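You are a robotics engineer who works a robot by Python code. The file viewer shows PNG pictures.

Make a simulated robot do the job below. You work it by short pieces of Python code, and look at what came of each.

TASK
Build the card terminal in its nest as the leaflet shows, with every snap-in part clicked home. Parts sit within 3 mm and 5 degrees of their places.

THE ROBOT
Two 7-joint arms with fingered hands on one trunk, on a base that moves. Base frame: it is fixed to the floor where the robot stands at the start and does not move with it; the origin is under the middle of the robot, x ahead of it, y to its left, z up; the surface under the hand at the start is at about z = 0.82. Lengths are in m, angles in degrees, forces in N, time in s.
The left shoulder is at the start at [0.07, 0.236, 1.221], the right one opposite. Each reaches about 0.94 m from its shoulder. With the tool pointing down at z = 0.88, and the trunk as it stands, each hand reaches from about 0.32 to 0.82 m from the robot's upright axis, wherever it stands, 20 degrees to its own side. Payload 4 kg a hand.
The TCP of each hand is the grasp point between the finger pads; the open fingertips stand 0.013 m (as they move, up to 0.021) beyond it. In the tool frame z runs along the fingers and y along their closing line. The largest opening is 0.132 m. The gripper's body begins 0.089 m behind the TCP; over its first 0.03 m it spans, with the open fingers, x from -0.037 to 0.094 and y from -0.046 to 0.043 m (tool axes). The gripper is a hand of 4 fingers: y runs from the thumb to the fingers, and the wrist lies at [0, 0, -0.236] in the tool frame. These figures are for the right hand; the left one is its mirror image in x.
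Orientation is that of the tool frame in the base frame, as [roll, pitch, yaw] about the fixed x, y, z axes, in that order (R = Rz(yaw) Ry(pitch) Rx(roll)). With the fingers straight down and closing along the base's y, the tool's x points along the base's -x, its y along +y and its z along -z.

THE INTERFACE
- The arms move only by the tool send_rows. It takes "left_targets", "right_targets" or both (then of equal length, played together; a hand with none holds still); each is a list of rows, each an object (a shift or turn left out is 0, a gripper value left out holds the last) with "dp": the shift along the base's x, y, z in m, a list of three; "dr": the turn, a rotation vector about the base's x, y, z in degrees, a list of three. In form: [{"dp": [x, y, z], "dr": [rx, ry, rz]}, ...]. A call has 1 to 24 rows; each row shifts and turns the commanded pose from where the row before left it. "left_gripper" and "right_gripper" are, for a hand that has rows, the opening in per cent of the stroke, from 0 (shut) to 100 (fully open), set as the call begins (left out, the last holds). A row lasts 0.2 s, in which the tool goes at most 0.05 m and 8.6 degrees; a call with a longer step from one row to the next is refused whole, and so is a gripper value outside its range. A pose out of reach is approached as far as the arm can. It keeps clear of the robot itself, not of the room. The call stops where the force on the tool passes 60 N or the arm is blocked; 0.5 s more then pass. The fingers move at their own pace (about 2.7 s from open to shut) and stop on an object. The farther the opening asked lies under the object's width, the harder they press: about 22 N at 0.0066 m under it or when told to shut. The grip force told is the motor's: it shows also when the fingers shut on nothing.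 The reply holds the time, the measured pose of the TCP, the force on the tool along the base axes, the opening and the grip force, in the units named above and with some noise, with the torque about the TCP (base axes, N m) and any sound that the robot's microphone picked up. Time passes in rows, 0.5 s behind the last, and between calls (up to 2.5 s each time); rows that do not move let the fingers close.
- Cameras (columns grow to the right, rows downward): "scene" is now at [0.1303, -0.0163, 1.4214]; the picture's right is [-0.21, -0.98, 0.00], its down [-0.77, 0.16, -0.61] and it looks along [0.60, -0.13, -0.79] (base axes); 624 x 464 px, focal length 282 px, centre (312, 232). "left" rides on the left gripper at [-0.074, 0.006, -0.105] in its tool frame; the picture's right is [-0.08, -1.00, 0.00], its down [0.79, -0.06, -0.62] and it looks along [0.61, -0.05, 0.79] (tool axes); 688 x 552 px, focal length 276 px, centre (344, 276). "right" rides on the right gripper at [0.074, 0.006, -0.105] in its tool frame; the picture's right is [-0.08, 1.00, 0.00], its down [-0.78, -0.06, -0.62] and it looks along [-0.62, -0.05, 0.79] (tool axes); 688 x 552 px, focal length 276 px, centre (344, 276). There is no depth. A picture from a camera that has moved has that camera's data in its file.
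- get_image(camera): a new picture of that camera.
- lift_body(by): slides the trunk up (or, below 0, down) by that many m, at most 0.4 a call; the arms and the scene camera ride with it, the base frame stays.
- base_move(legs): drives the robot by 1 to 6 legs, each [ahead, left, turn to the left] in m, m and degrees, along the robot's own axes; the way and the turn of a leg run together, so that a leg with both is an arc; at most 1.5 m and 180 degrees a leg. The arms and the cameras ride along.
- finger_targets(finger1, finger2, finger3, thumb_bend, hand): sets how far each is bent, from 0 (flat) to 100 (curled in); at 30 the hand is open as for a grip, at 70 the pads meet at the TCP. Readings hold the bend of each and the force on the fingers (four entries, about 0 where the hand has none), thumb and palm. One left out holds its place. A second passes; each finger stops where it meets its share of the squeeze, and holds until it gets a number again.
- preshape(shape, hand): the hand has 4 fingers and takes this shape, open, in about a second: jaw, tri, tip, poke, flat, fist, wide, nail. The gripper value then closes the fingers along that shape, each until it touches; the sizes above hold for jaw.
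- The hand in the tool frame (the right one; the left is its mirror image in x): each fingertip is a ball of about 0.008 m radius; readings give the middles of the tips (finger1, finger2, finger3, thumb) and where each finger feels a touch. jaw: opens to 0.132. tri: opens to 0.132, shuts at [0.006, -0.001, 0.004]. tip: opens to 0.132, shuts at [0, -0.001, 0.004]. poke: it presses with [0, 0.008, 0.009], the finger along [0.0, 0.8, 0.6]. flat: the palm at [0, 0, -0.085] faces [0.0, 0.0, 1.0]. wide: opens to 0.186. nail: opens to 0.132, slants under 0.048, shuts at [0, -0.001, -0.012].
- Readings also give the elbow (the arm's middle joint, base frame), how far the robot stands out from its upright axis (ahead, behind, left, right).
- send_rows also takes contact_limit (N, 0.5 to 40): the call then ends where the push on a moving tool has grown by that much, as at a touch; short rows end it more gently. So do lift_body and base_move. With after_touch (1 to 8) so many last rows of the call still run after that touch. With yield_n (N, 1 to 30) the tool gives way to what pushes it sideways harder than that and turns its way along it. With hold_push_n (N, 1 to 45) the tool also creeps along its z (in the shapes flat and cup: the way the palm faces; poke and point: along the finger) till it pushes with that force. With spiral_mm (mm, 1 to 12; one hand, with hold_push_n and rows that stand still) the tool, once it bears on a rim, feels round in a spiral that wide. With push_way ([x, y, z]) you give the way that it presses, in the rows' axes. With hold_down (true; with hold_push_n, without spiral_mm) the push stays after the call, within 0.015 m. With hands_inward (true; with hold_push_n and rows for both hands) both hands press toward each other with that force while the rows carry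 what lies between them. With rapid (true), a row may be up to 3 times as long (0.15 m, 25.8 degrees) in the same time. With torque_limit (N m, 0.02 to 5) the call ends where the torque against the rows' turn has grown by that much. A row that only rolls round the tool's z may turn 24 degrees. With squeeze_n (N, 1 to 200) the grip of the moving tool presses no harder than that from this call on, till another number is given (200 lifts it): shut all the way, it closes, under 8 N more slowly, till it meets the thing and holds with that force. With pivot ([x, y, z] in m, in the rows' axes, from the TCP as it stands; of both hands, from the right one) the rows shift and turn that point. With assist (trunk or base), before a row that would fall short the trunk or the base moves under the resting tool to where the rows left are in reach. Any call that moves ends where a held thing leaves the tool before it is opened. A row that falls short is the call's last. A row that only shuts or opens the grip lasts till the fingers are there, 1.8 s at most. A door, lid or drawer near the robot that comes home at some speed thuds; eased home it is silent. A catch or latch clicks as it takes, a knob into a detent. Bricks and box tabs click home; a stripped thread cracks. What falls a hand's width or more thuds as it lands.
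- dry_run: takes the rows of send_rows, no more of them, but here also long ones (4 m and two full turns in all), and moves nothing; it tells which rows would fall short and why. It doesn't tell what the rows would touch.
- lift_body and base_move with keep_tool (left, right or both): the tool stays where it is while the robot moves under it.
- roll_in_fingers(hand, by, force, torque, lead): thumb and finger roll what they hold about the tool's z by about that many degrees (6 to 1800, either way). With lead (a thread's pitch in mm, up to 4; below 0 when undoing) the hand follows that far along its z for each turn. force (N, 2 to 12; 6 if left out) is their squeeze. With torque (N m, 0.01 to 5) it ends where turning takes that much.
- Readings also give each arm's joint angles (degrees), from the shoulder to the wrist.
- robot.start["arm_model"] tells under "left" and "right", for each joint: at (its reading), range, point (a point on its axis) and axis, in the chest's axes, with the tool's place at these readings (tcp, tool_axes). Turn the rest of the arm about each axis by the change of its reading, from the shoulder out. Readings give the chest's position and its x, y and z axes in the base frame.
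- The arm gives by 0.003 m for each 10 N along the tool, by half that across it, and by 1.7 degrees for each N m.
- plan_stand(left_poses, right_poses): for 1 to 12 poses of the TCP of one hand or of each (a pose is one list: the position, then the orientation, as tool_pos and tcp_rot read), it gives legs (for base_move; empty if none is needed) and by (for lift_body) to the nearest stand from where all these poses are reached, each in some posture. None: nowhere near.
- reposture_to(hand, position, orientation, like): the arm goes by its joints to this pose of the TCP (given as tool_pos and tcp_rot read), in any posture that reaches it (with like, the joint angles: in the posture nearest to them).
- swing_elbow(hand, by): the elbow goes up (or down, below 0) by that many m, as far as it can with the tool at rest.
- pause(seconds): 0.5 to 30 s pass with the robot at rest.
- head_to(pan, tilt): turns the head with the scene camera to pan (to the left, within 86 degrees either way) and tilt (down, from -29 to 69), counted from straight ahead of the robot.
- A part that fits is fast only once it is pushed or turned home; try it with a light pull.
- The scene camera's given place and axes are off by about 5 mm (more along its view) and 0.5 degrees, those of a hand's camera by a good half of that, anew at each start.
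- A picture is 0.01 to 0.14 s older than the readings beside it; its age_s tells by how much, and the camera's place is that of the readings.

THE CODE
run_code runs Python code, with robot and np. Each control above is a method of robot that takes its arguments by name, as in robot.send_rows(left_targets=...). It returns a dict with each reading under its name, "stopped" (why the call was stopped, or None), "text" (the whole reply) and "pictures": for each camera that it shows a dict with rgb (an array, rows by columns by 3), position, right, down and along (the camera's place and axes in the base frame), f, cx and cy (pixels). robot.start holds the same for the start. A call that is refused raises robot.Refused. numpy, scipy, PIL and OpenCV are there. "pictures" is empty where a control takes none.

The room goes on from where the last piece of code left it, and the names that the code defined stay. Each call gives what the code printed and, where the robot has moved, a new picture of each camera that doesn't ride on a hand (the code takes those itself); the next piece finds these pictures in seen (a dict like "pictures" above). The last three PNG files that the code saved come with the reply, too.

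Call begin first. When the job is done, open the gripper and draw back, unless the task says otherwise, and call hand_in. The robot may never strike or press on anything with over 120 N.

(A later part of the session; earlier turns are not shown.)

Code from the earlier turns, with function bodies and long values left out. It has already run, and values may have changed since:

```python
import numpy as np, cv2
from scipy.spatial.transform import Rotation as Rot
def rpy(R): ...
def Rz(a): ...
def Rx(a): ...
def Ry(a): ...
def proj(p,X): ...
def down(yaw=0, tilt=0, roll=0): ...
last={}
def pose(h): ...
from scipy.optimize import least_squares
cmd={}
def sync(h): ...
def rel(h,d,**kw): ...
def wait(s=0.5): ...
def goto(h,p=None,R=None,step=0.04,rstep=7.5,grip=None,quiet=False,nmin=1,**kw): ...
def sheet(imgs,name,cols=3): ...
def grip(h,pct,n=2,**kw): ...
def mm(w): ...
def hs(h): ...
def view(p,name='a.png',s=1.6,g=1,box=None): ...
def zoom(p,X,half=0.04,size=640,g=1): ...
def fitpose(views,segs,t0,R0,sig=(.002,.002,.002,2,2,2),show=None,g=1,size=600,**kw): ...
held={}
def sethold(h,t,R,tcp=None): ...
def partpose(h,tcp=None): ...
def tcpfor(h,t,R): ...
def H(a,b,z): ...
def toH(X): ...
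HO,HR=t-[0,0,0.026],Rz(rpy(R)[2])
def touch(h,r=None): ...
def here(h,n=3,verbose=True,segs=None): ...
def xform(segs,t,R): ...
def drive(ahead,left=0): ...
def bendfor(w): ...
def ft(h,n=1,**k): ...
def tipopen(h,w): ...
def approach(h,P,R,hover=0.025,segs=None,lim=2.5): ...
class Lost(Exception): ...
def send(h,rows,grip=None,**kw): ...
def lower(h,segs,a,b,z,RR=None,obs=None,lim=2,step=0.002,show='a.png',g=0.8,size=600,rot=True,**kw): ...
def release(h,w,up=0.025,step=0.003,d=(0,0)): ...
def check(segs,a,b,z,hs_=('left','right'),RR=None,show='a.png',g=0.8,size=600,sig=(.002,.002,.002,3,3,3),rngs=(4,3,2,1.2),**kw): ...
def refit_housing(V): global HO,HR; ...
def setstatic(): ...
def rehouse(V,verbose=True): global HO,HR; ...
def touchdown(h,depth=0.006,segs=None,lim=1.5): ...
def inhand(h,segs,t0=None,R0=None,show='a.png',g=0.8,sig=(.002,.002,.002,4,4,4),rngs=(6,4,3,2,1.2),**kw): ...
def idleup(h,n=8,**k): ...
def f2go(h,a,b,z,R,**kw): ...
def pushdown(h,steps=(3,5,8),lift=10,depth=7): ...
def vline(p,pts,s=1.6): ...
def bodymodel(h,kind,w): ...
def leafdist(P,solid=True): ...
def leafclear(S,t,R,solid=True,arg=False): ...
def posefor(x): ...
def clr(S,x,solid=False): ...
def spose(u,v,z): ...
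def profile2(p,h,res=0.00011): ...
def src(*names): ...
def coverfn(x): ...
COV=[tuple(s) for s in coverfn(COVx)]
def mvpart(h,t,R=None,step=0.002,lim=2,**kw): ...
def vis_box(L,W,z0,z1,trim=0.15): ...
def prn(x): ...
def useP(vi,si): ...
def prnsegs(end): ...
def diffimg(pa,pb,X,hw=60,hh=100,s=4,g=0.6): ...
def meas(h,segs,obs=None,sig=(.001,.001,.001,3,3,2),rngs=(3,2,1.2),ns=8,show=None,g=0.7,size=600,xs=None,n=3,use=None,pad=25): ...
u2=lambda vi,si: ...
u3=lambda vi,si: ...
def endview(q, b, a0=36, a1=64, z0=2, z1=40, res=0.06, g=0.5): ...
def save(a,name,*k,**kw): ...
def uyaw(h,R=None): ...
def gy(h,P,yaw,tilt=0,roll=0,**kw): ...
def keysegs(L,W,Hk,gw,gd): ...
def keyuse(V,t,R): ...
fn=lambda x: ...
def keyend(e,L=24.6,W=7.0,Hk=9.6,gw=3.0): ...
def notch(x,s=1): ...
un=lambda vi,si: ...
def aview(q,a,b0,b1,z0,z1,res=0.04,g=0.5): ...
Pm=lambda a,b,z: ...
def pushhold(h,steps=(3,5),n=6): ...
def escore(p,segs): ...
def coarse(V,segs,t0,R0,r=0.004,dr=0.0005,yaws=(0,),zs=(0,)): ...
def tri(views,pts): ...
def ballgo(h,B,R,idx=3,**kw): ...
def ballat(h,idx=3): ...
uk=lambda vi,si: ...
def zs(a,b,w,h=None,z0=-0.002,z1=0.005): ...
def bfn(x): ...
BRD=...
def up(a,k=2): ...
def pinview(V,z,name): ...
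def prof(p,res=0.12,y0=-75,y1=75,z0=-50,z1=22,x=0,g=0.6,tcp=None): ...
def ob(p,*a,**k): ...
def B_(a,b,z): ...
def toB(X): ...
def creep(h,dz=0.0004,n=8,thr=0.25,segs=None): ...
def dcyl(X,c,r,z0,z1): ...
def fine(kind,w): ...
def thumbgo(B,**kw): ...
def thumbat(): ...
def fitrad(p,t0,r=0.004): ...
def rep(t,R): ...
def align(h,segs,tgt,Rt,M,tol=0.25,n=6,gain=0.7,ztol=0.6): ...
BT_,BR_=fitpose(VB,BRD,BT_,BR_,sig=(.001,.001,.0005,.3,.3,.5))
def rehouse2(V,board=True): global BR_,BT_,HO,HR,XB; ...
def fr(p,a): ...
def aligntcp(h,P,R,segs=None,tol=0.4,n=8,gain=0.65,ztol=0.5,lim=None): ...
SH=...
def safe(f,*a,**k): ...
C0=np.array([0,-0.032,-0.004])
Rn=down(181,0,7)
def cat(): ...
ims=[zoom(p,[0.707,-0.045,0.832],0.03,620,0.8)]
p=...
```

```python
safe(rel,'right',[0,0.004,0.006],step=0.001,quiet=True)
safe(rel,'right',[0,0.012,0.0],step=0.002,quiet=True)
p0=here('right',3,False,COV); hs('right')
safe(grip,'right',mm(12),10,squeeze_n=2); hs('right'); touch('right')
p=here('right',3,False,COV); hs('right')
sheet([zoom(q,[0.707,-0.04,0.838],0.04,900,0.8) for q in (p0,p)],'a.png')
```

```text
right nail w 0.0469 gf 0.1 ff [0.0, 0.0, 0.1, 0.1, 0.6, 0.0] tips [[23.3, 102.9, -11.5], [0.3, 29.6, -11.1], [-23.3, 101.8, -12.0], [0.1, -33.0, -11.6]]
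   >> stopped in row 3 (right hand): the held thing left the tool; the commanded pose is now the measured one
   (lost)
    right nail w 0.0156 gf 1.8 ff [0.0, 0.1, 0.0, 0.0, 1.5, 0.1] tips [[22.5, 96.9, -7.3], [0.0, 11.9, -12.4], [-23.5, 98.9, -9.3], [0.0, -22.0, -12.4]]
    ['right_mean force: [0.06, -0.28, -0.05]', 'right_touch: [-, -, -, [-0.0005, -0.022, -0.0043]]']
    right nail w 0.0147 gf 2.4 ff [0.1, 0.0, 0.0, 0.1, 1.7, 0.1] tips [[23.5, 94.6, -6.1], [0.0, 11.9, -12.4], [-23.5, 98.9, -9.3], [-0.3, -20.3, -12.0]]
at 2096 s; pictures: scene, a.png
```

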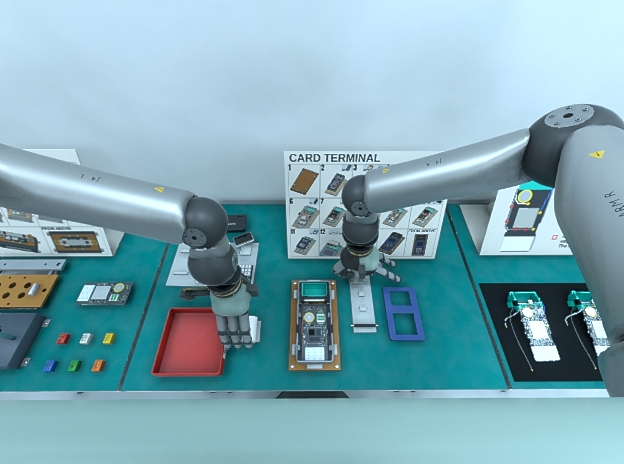

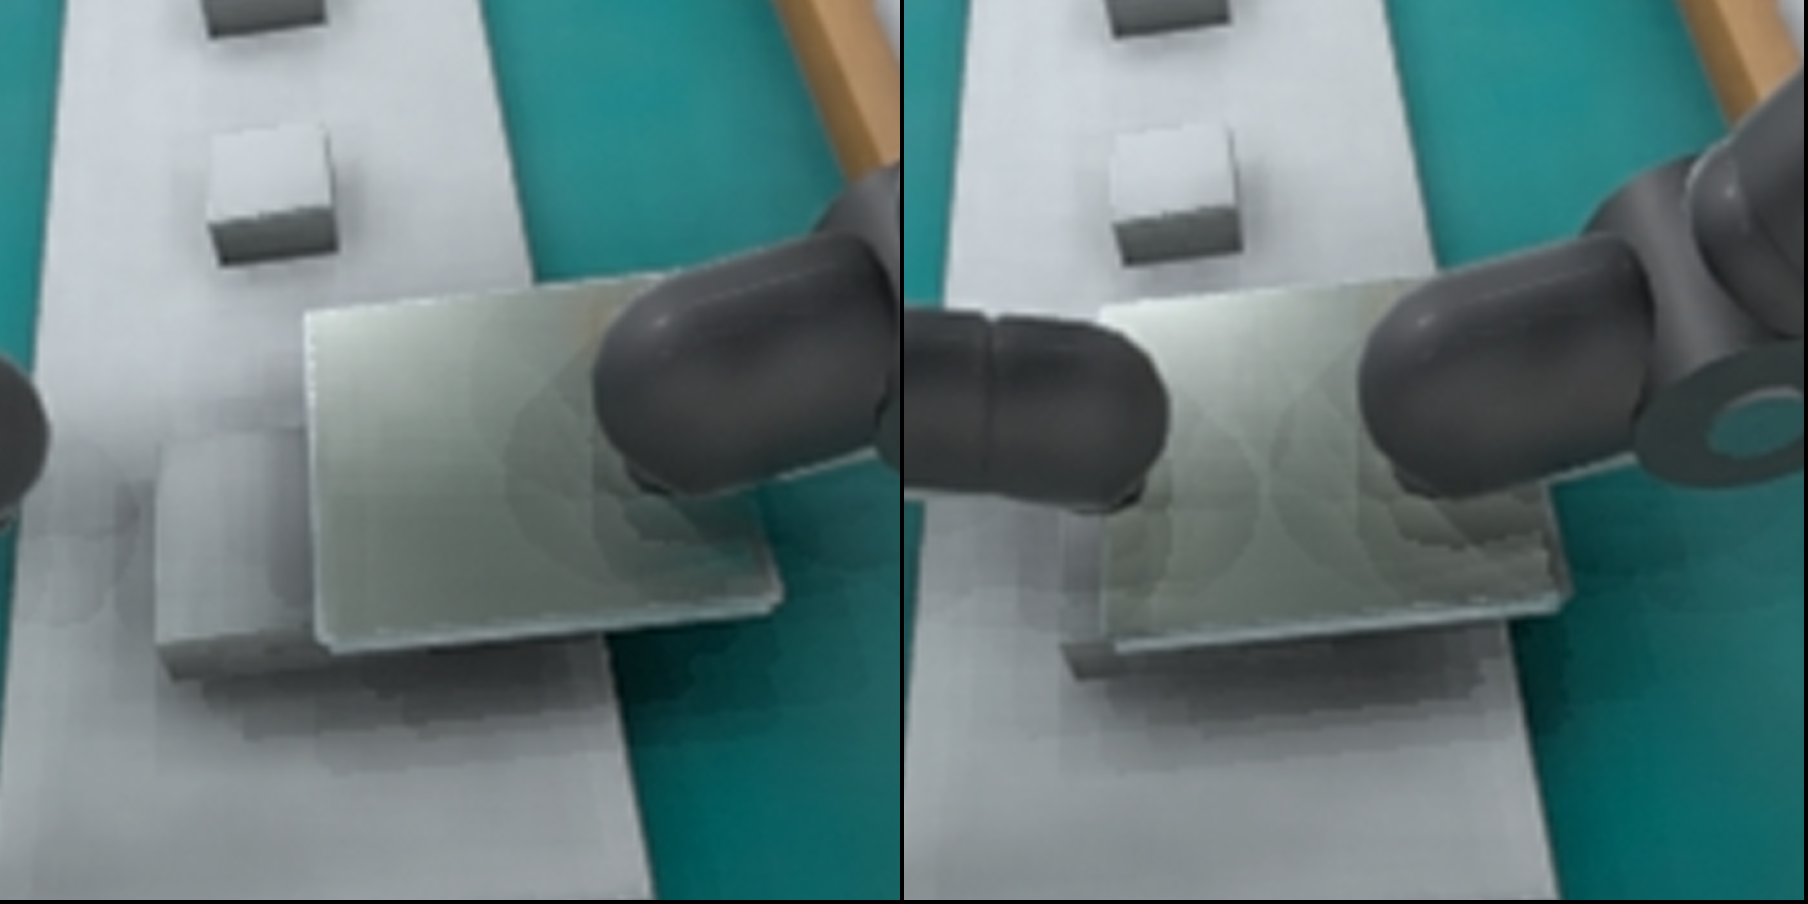

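```python
def goL(h,P,R=None,**kw):
    R=cmd[h][1] if R is None else R
    for i in range(8):
        try: return goto(h,P,R,quiet=True,**kw)
        except Lost: print('   (lost flag)')
    return last
def relL(h,d,**kw): return goL(h,cmd[h][0]+np.array(d,float),**kw)
wait(3); hs('right')
p=here('right',4,False,COV)
t0=cmd['right'][0]+cmd['right'][1]@(np.array(last['right_fingertips'][3])*[0,1,0]+[0,0.0146,-0.0027])
t,R=coarse([p],SH,t0,Rz(-92),r=0.003,yaws=(-3,-1.5,0,1.5,3),zs=(0,)); t,R=fitpose([p],SH,t,R,sig=(.001,.001,.0005,2,2,2),rngs=(2,1.5,1.2,1),show='a.png'); sethold('right',t,R); print(held['right'][0]*1e3)
MS=dict(xs=COV,sig=(.001,.001,.0002,1,1,2),rngs=(2,1.5,1.2,1))
relL('right',[0,-0.008,0]); relL('right',[0.006,0,0.002]); relL('right',[-0.006,0,-0.002]); wait(2)
V,t,R=meas('right',SH,show='b.png',**MS); print(t,held['right'][0]*1e3); hs('right')
```

```text
right nail w 0.0146 gf 1.9 ff [0.0, 0.0, 0.1, 0.0, 1.6, 0.0] tips [[23.5, 94.6, -6.1], [0.0, 11.9, -12.4], [-23.5, 98.9, -9.3], [0.0, -20.0, -13.2]]
pose [ 0.7068 -0.043   0.8404] [ -2.14  -6.12 -88.82] moved [-0.08  1.56  0.06] [-6.14  2.1   1.56]
[-1.5246 -8.4521 -3.1297]
   part H [ 118.88 -119.83   11.1 ] rpy [ -2.07  -6.97 -87.74] | slip [0.08 0.49 0.09] [-0.8 -0.1  0.9] | tcp [ 120.5 -129.1    8.9] ff [0.0, 0.0, 0.0, 0.0, 1.5, 0.1]
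[ 0.7073 -0.0511  0.8404] [-1.4382 -8.9285 -3.2795]
    right nail w 0.0146 gf 2.1 ff [0.0, 0.0, 0.0, 0.0, 1.5, 0.1] tips [[23.5, 94.6, -6.1], [0.0, 11.9, -12.4], [-23.5, 98.9, -9.3], [0.0, -20.0, -13.2]]
at 2104 s; pictures: scene, a.png, b.png
```

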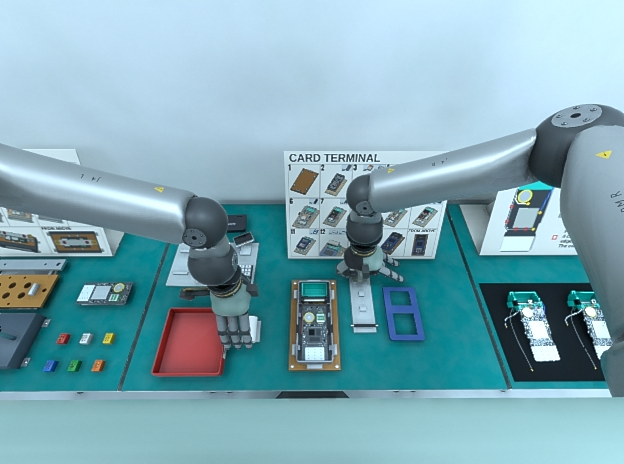

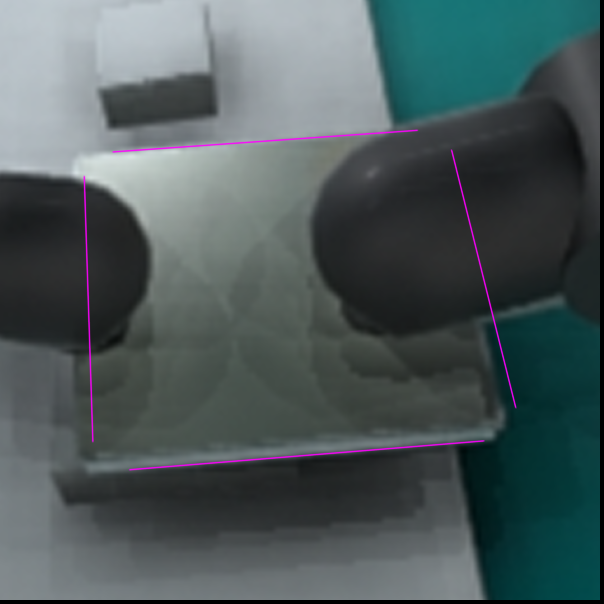

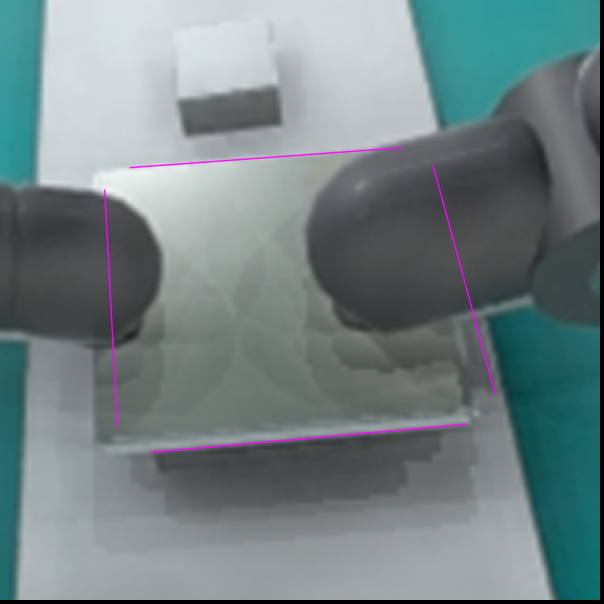

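```python
sethold('right',cmd['right'][0]+cmd['right'][1]@np.array([-0.0015,-0.0068,-0.0028]),Rz(-90.5))
goL('right',cmd['right'][0]*[1,1,0]+[0,0,0.867],step=0.004); hs('right')
Rt=HR@down(90,0,7); SEATS=(-7.9,0)
P=B_(*SEATS,22)-Rt@held['right'][0]; print(toH(P))
goL('right',np.array([0.64,0.0,0.868]),down(135,0,7),step=0.005,rstep=3); hs('right')
goL('right',P,Rt,step=0.005,rstep=3); hs('right')
V=[here('right',4),here('left',4)]; rehouse2(V,board=False)
view(V[0],'a.png',1.8,0.7); sheet([zoom(q,B_(*SEATS,18),0.04,900,0.8) for q in V],'b.png')
```

```text
right nail w 0.0146 gf 2.0 ff [0.0, 0.0, 0.0, 0.1, 1.6, 0.0] tips [[23.5, 94.6, -6.1], [0.0, 11.9, -12.4], [-23.5, 98.9, -9.3], [0.0, -20.0, -13.2]]
[-45.2789  -1.881   36.7496]
    right nail w 0.0146 gf 1.5 ff [0.1, 0.0, 0.0, 0.0, 1.6, 0.1] tips [[23.5, 94.6, -6.1], [0.0, 11.9, -12.4], [-23.5, 98.9, -9.3], [0.0, -20.0, -13.2]]
    right nail w 0.0146 gf 1.8 ff [0.1, 0.0, 0.1, 0.0, 1.4, 0.0] tips [[23.5, 94.6, -6.1], [0.0, 11.9, -12.4], [-23.5, 98.9, -9.3], [0.0, -20.0, -13.2]]
right loc: pts 3/8 edges 73 corr [ 0.1  0.5 -0.9] sd [0.1  0.06 0.1 ] tcp [0.5415 0.07   0.8666] [ 7.29  0.11 89.85]
left loc: pts 46/55 edges 66 corr [0.1 0.3 0.2] sd [0.2  0.21 0.2 ] tcp [0.5938 0.2353 0.8942] [-0.07 -0.01 90.22]
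pose [0.5886 0.0688 0.8293] [ 0.    0.   -0.32] moved [ 0.28 -0.07  0.  ] [ 0.    0.   -0.17]
at 2116 s; pictures: scene, a.png, b.png
```

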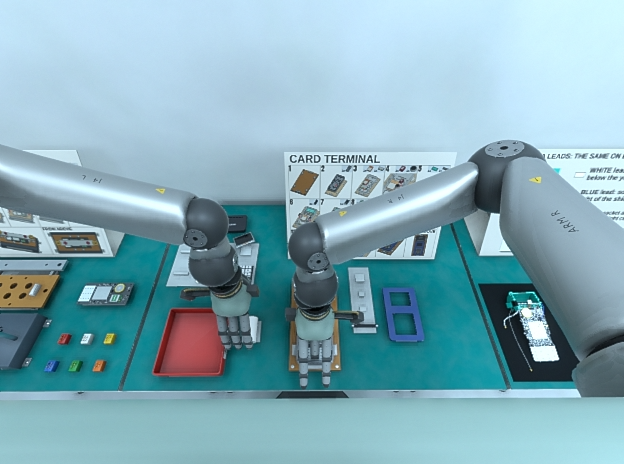

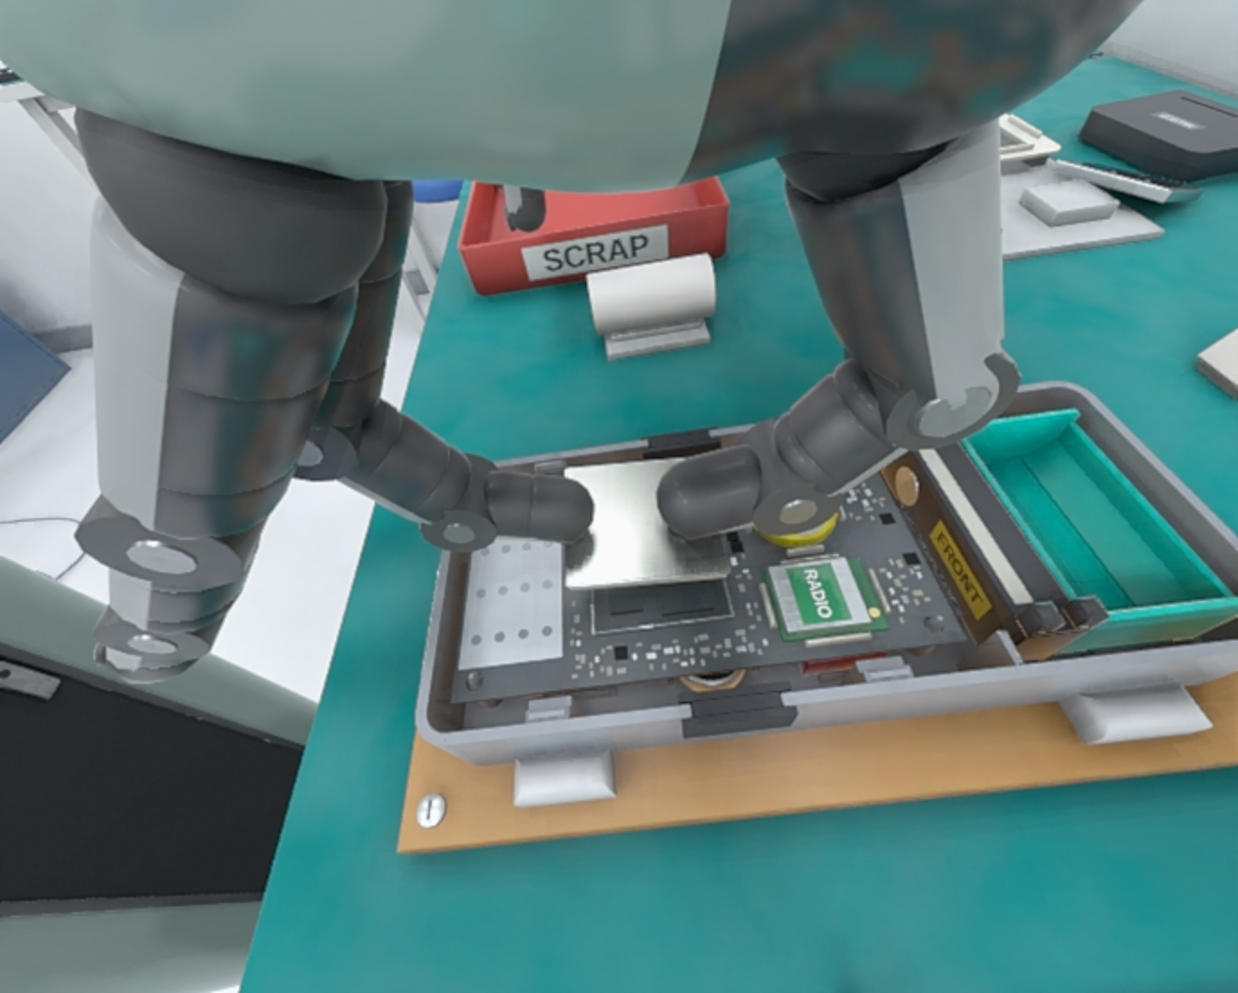

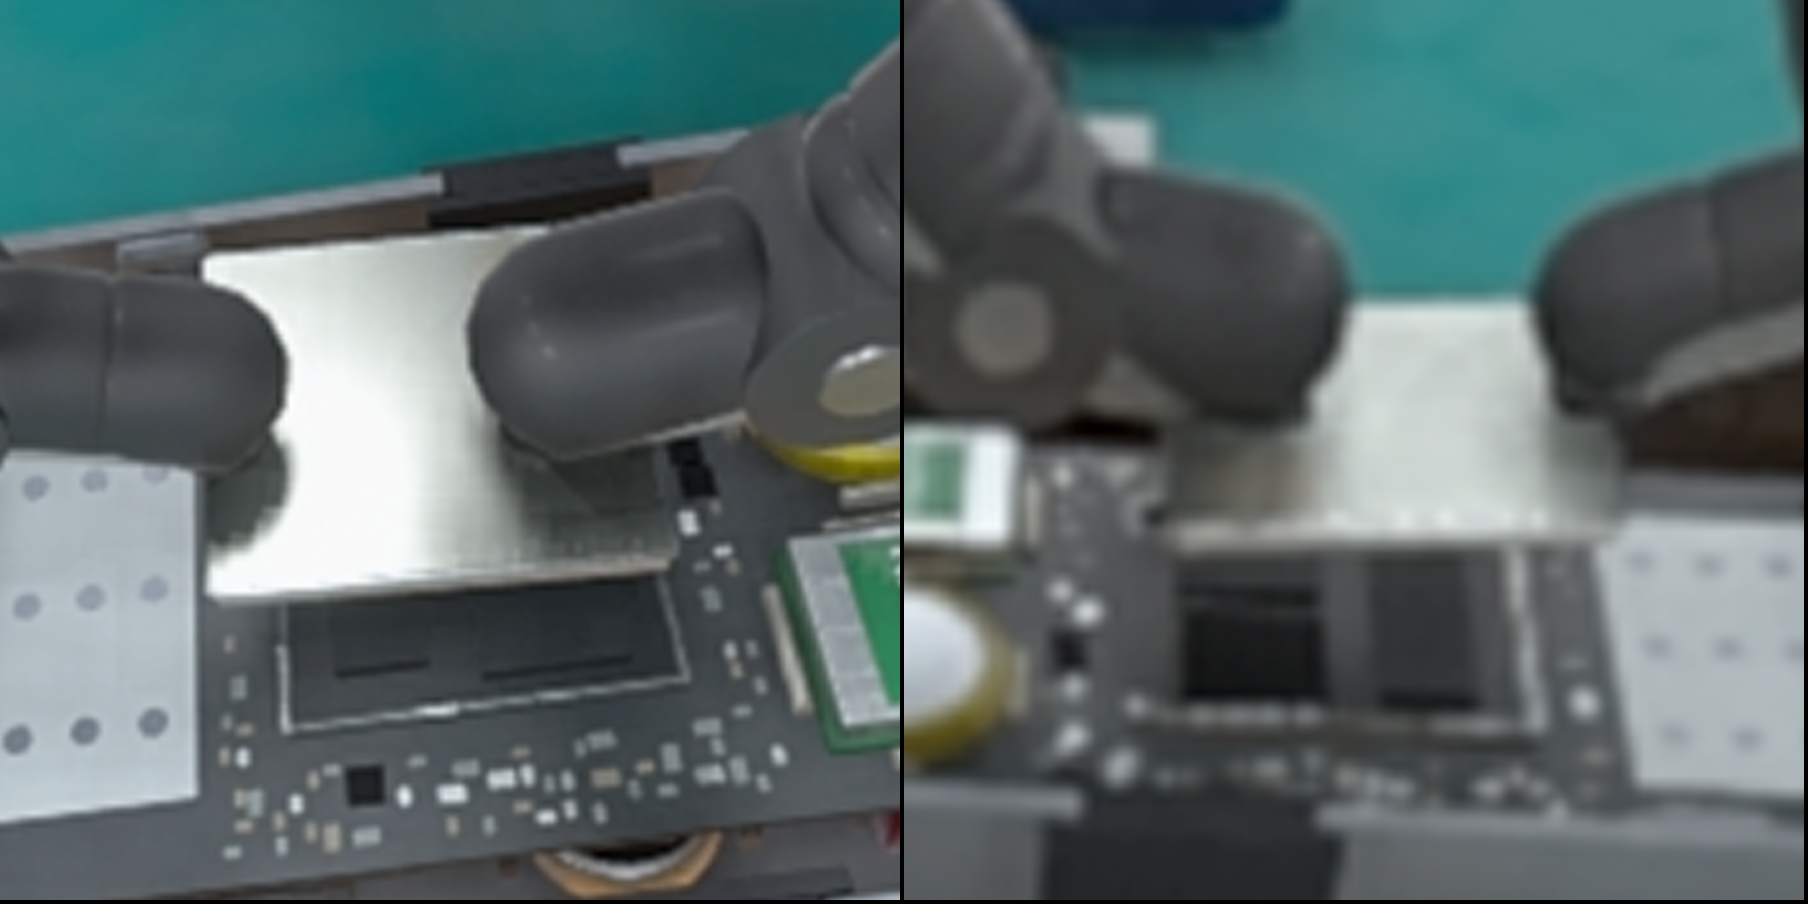

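```python
def unzoom(p,X,half,size,x,y):
    X=np.array(X,float); c=proj(p,X); hs_=half*p['f']/((X-p['position'])@p['along']); s=size/(2*hs_)
    if p['cam']!='scene': x,y=size-1-x,size-1-y
    return (np.array([x,y])+0.5)/s+(c-hs_-0.5)
def fitpts(obs,t0,R0,sig=(.003,.003,.003,5,5,5)):
    sig=np.array(sig,float); fr=sig>0
    def mk(y):
        x=np.zeros(6); x[fr]=y; return np.array(t0)+x[:3],Rot.from_rotvec(x[3:],degrees=True).as_matrix()@R0
    def res(y):
        t,R=mk(y); return np.r_[np.concatenate([(proj(p,t+R@np.array(M)/1000)-uv)/0.4 for p,M,uv in obs]),y/sig[fr]]
    s=least_squares(res,np.zeros(fr.sum()),x_scale=sig[fr]); print('resid px',(s.fun[:2*len(obs)]*0.4).round(2)); return mk(s.x)
Xc=B_(*SEATS,18); U=lambda q,x,y:unzoom(q,Xc,0.04,900,x,y)
obs=[(V[0],(-19.1,18,0),U(V[0],202,258)),(V[0],(-19.1,-18,0),U(V[0],208,591)),(V[0],(19.1,-18,0),U(V[0],675,552)),(V[1],(19.1,18,0),U(V[1],261,530)),(V[1],(-19.1,18,0),U(V[1],718,525))]
t,R=fitpts(obs,B_(*SEATS,22),BR_); rep(t,R)
SH2=[(np.array(a)/1000,np.array(b)/1000) for a,b in [((-17,18,0),(2,18,0)),((-19.1,10,0),(-19.1,17,0)),((-19.1,-17,0),(-19.1,-8,0)),((19.1,-17,0),(19.1,-8,0)),((-16,-17.2,-1.9),(16,-17.2,-1.9)),((-5,-18,0),(5,-18,0)),((-16,17.2,-1.9),(16,17.2,-1.9))]]
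useS=lambda vi,si: si<5 if vi==0 else si>=5
t,R=fitpose(V,SH2,t,R,sig=(.0007,.0007,.0007,1,1,1),rngs=(1.5,1.2,1),use=useS,show='a.png',size=900); rep(t,R); sethold('right',t,R); print(held['right'][0]*1e3)
tb,Rb=fitpose(V,BRD,H(-30.3,0,16.7),HR,sig=(.001,.001,0,0,0,.5),rngs=(1.5,1.2,1)); print(toB(tb))
```

```text
resid px [ 0.14  0.49  0.8  -0.66 -0.67  0.23  0.86 -0.36 -0.32 -0.3 ]
      board frame [-9.64  3.33 22.53] [ 0.19  3.99 -0.48]
pose [0.5491 0.0717 0.8694] [-0.1   4.66 -0.08] moved [ 0.27 -0.42  0.84] [-0.28  0.67  0.63]
      board frame [-9.36  2.91 23.36] [-0.1   4.66  0.12]
[-1.895  -7.215  -3.7435]
pose [0.5583 0.0693 0.846 ] [0.   0.   0.21] moved [-0.01  0.29  0.  ] [0.   0.   0.53]
[-0.1686  0.5054  0.    ]
at 2116 s; pictures: a.png
```

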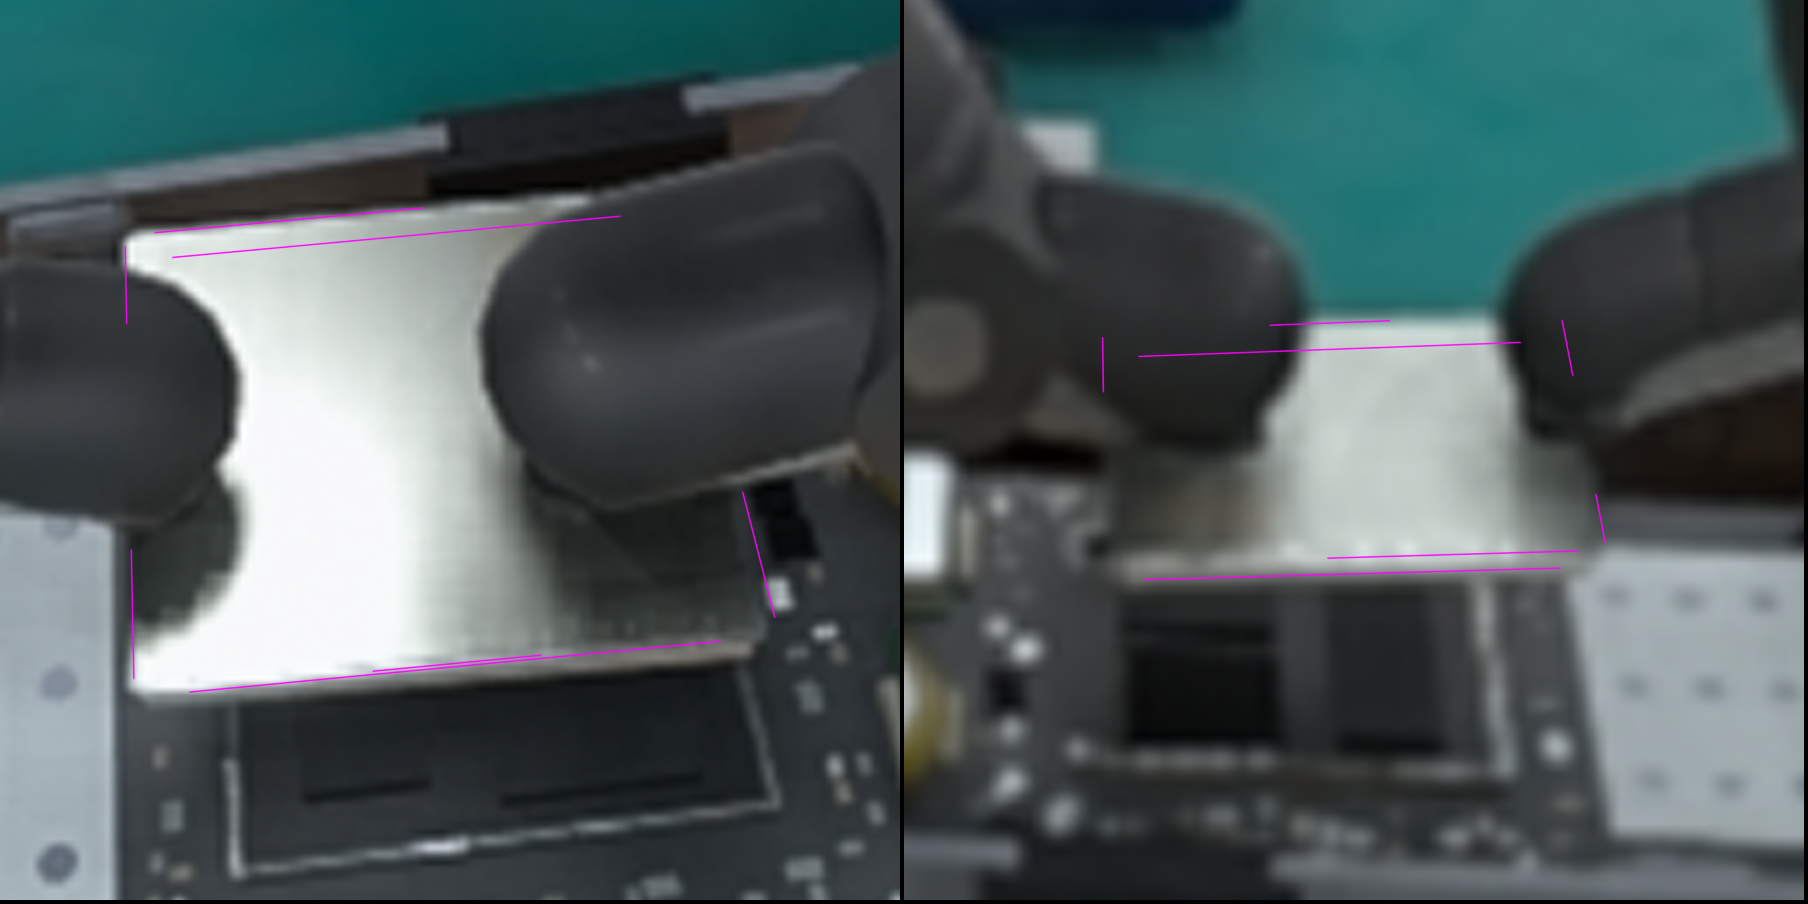

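```python
t,R=fitpts(obs,B_(*SEATS,22),BR_); sethold('right',t,R)
BT_,BR_=tb,Rb; XB=xform(BRD,BT_,BR_)
Rs=BR_@Ry(0.5)
def alignpart(h,tgt,Rt_,tol=0.35,n=10,gain=0.65,ztol=0.5,segs=None,step=0.0006):
    P,Rt=tcpfor(h,tgt,Rt_); p=here(h,2,False,segs)
    for k in range(n):
        e=(tgt-partpose(h)[0])*1e3
        if np.abs(e[:2]).max()<tol and abs(e[2])<ztol: break
        goL(h,cmd[h][0]+gain*e/1000,Rt if k==0 else None,step=step); p=here(h,2,False,segs)
    t,R=partpose(h); print('part err',((t-tgt)*1e3).round(2),'after',k,rpy(Rt_.T@R).round(2),last[h+'_finger forces']); return p
P,Rt=tcpfor('right',B_(*SEATS,12),Rs); goL('right',P,Rt,step=0.002,rstep=1); here('right',2,False,XB)
P,Rt=tcpfor('right',B_(*SEATS,6.5),Rs); r=goL('right',P,Rt,step=0.001,contact_limit=1.5); hs('right')
p=alignpart('right',B_(*SEATS,6),Rs,segs=XB); q=here('left',4,False,XB); V=[p,q]
Xc=B_(*SEATS,4); sheet([zoom(q,Xc,0.035,900,0.8) for q in V],'b.png')
```

```text
resid px [ 0.14  0.49  0.8  -0.66 -0.67  0.23  0.86 -0.36 -0.32 -0.3 ]
    right nail w 0.0146 gf 2.5 ff [0.0, 0.1, 0.0, 0.0, 1.5, 0.1] tips [[23.5, 94.6, -6.1], [0.0, 11.9, -12.4], [-23.5, 98.9, -9.3], [0.0, -20.0, -13.2]]
part err [ 0.3  -0.2  -0.12] after 2 [-0.08 -0.08 -0.03] [0.0, 0.0, 0.0, 0.1, 1.4, 0.0]
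at 2123 s; pictures: scene, b.png
```

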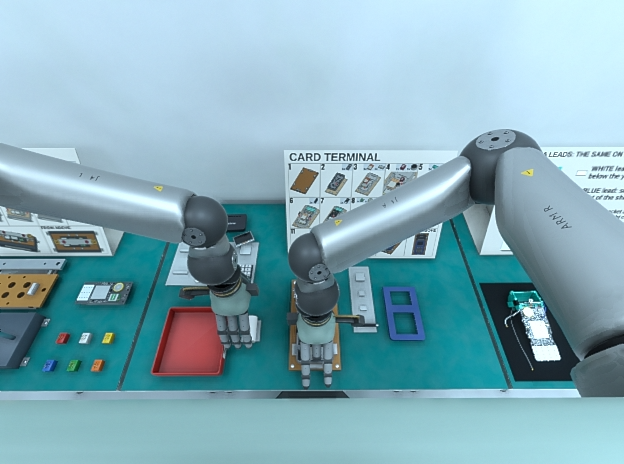

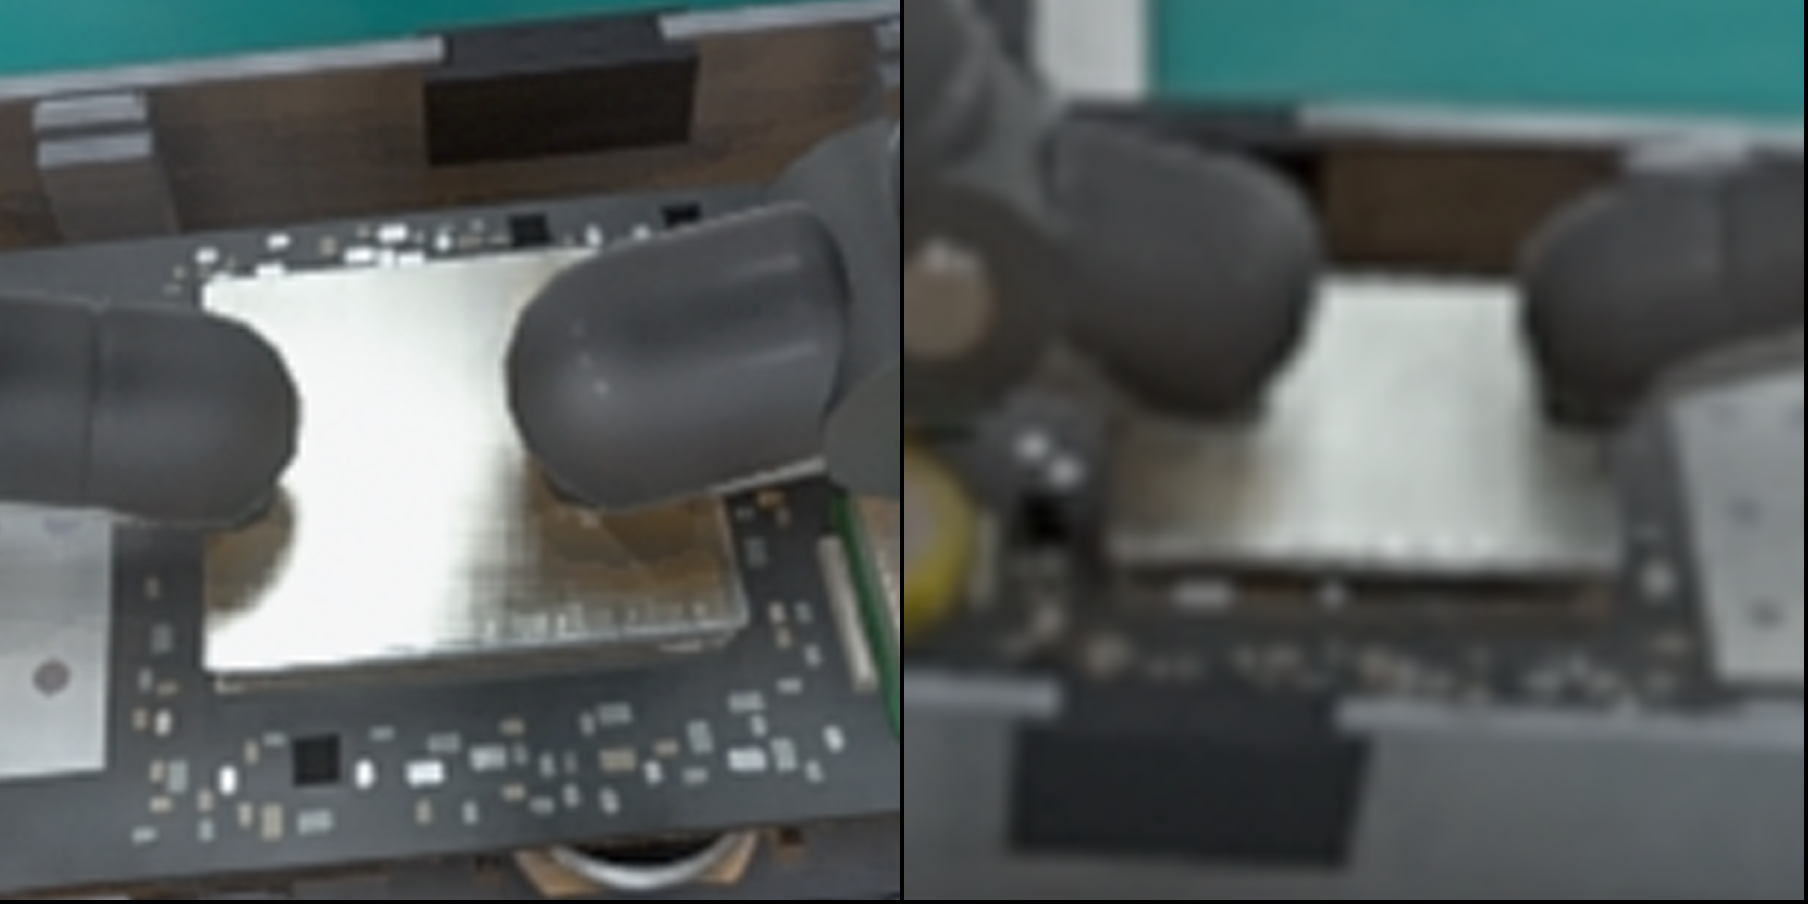

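```python
U=lambda q,x,y:unzoom(q,Xc,0.035,900,x,y)
obs=[(V[0],(-19.1,18,0),U(V[0],203,283)),(V[0],(-19.1,-18,0),U(V[0],206,667)),(V[0],(19.1,-18,0),U(V[0],748,617)),(V[1],(19.1,18,0),U(V[1],206,548)),(V[1],(-19.1,18,0),U(V[1],716,553))]
t,R=fitpts(obs,*partpose('right'),sig=(.001,.001,.001,2,2,2)); rep(t,R); sethold('right',t,R)
Rs=BR_@Ry(rpy(BR_.T@R)[1])
p=alignpart('right',B_(*SEATS,5),Rs,segs=XB,tol=0.3)
r=safe(rel,'right',[0,0,-0.004],step=0.0005,contact_limit=1.0); touch('right',r)
p=here('right',3,False,XB); t,R=partpose('right'); rep(t,R); hs('right'); q=here('left',4,False,XB); V=[p,q]
sheet([zoom(q,Xc,0.035,900,0.8) for q in V],'b.png')
```

```text
resid px [ 0.61  0.27  0.19 -0.14 -0.42 -0.09  0.75  0.06 -0.09 -0.55]
      board frame [-7.55 -0.47  6.21] [-0.81  1.14  0.38]
part err [-0.17  0.1  -0.32] after 2 [ 0.29  0.11 -0.19] [0.0, 0.1, 0.0, 0.0, 1.4, 0.0]
   >> stopped in row 8 (right hand): the force on the tool changed by as much as was asked; the commanded pose now lies on the row's line, as far along as the tool got
right t=2127.8 pos [0.5432 0.066  0.8457] rot [ 3.8 -0.6 90.1] F [-0.2  0.3  1.1] w 0.0147 gf 1.6 stop stopped in row 8 (right hand): the force on the tool changed by as much as was asked; the commanded pose now lies on the row's line, as far along as the tool got
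    ['right_touch: [-, -, -, [0.0017, -0.0187, -0.0056]]']
      board frame [-8.17 -0.28  2.4 ] [ 0.19  1.23 -0.17]
    right nail w 0.0147 gf 1.5 ff [0.1, 0.1, 0.0, 0.1, 3.3, 0.0] tips [[23.5, 94.6, -6.1], [0.0, 11.9, -12.4], [-23.5, 98.9, -9.3], [0.0, -20.0, -13.2]]
at 2129 s; pictures: scene, b.png
```

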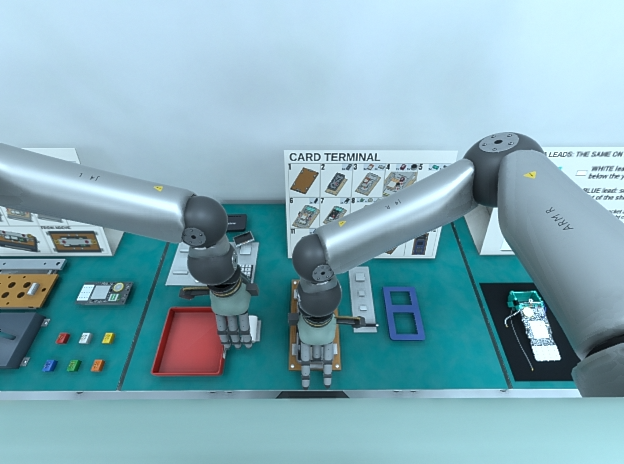

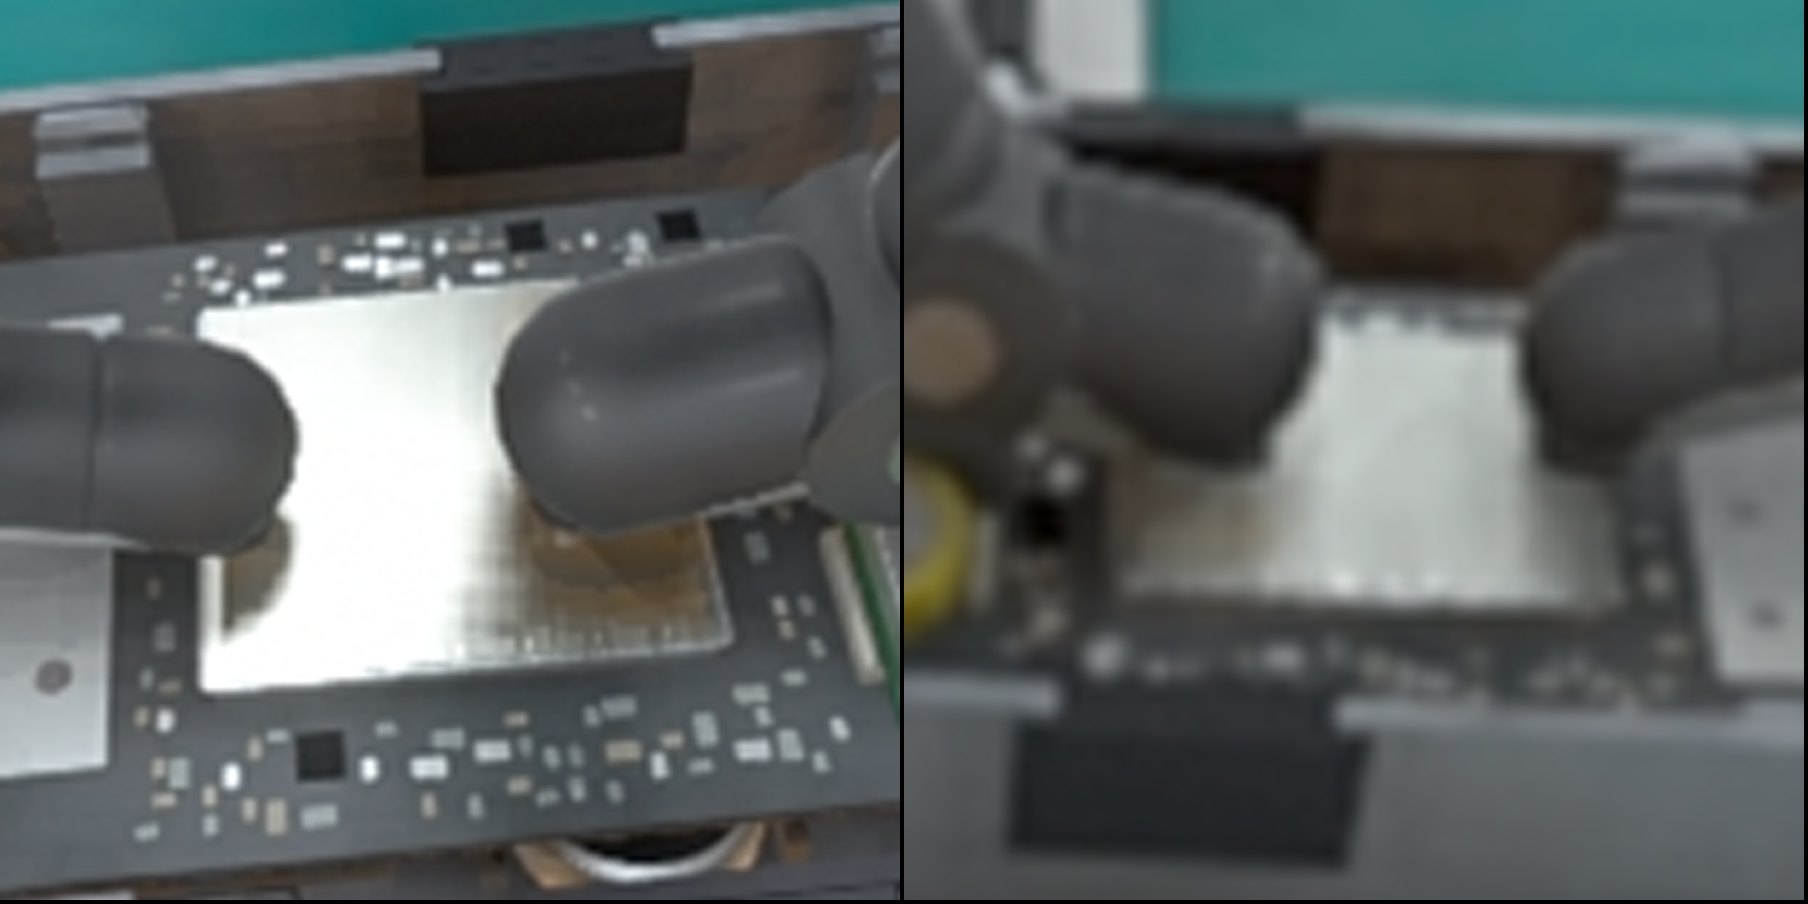

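```python
ok=False
for F in (2,3.5,5):
    r=safe(send,'right',[{'dp':[0,0,0]}]*6,hold_push_n=F,push_way=[0,0,-1]); sync('right'); print(F,toH(pose('right')[0]).round(1),last['right_finger forces']); touch('right',r)
    if 'heard' in r['text']: ok=True; break
p=here('right',3,False,XB); t,R=partpose('right'); rep(t,R); hs('right'); q=here('left',4,False,XB); V=[p,q]
sheet([zoom(q,Xc,0.035,900,0.8) for q in V],'b.png')
```

```text
>> heard: snap
2 [-45.2  -3.   16.1] [0.1, 0.0, 0.1, 0.0, 12.7, 0.0]
    ['right_mean force: [0.24, 0.34, 1.49]', 'right_touch: [-, -, -, [0.0003, -0.0175, -0.0047]]']
      board frame [-7.97 -0.28  2.1 ] [ 0.09  1.12 -0.08]
    right nail w 0.0147 gf 2.4 ff [0.0, 0.1, 0.0, 0.0, 13.6, 0.0] tips [[23.5, 94.6, -6.1], [0.0, 11.9, -12.4], [-23.5, 98.9, -9.3], [0.0, -19.3, -14.1]]
at 2132 s; pictures: scene, b.png
```

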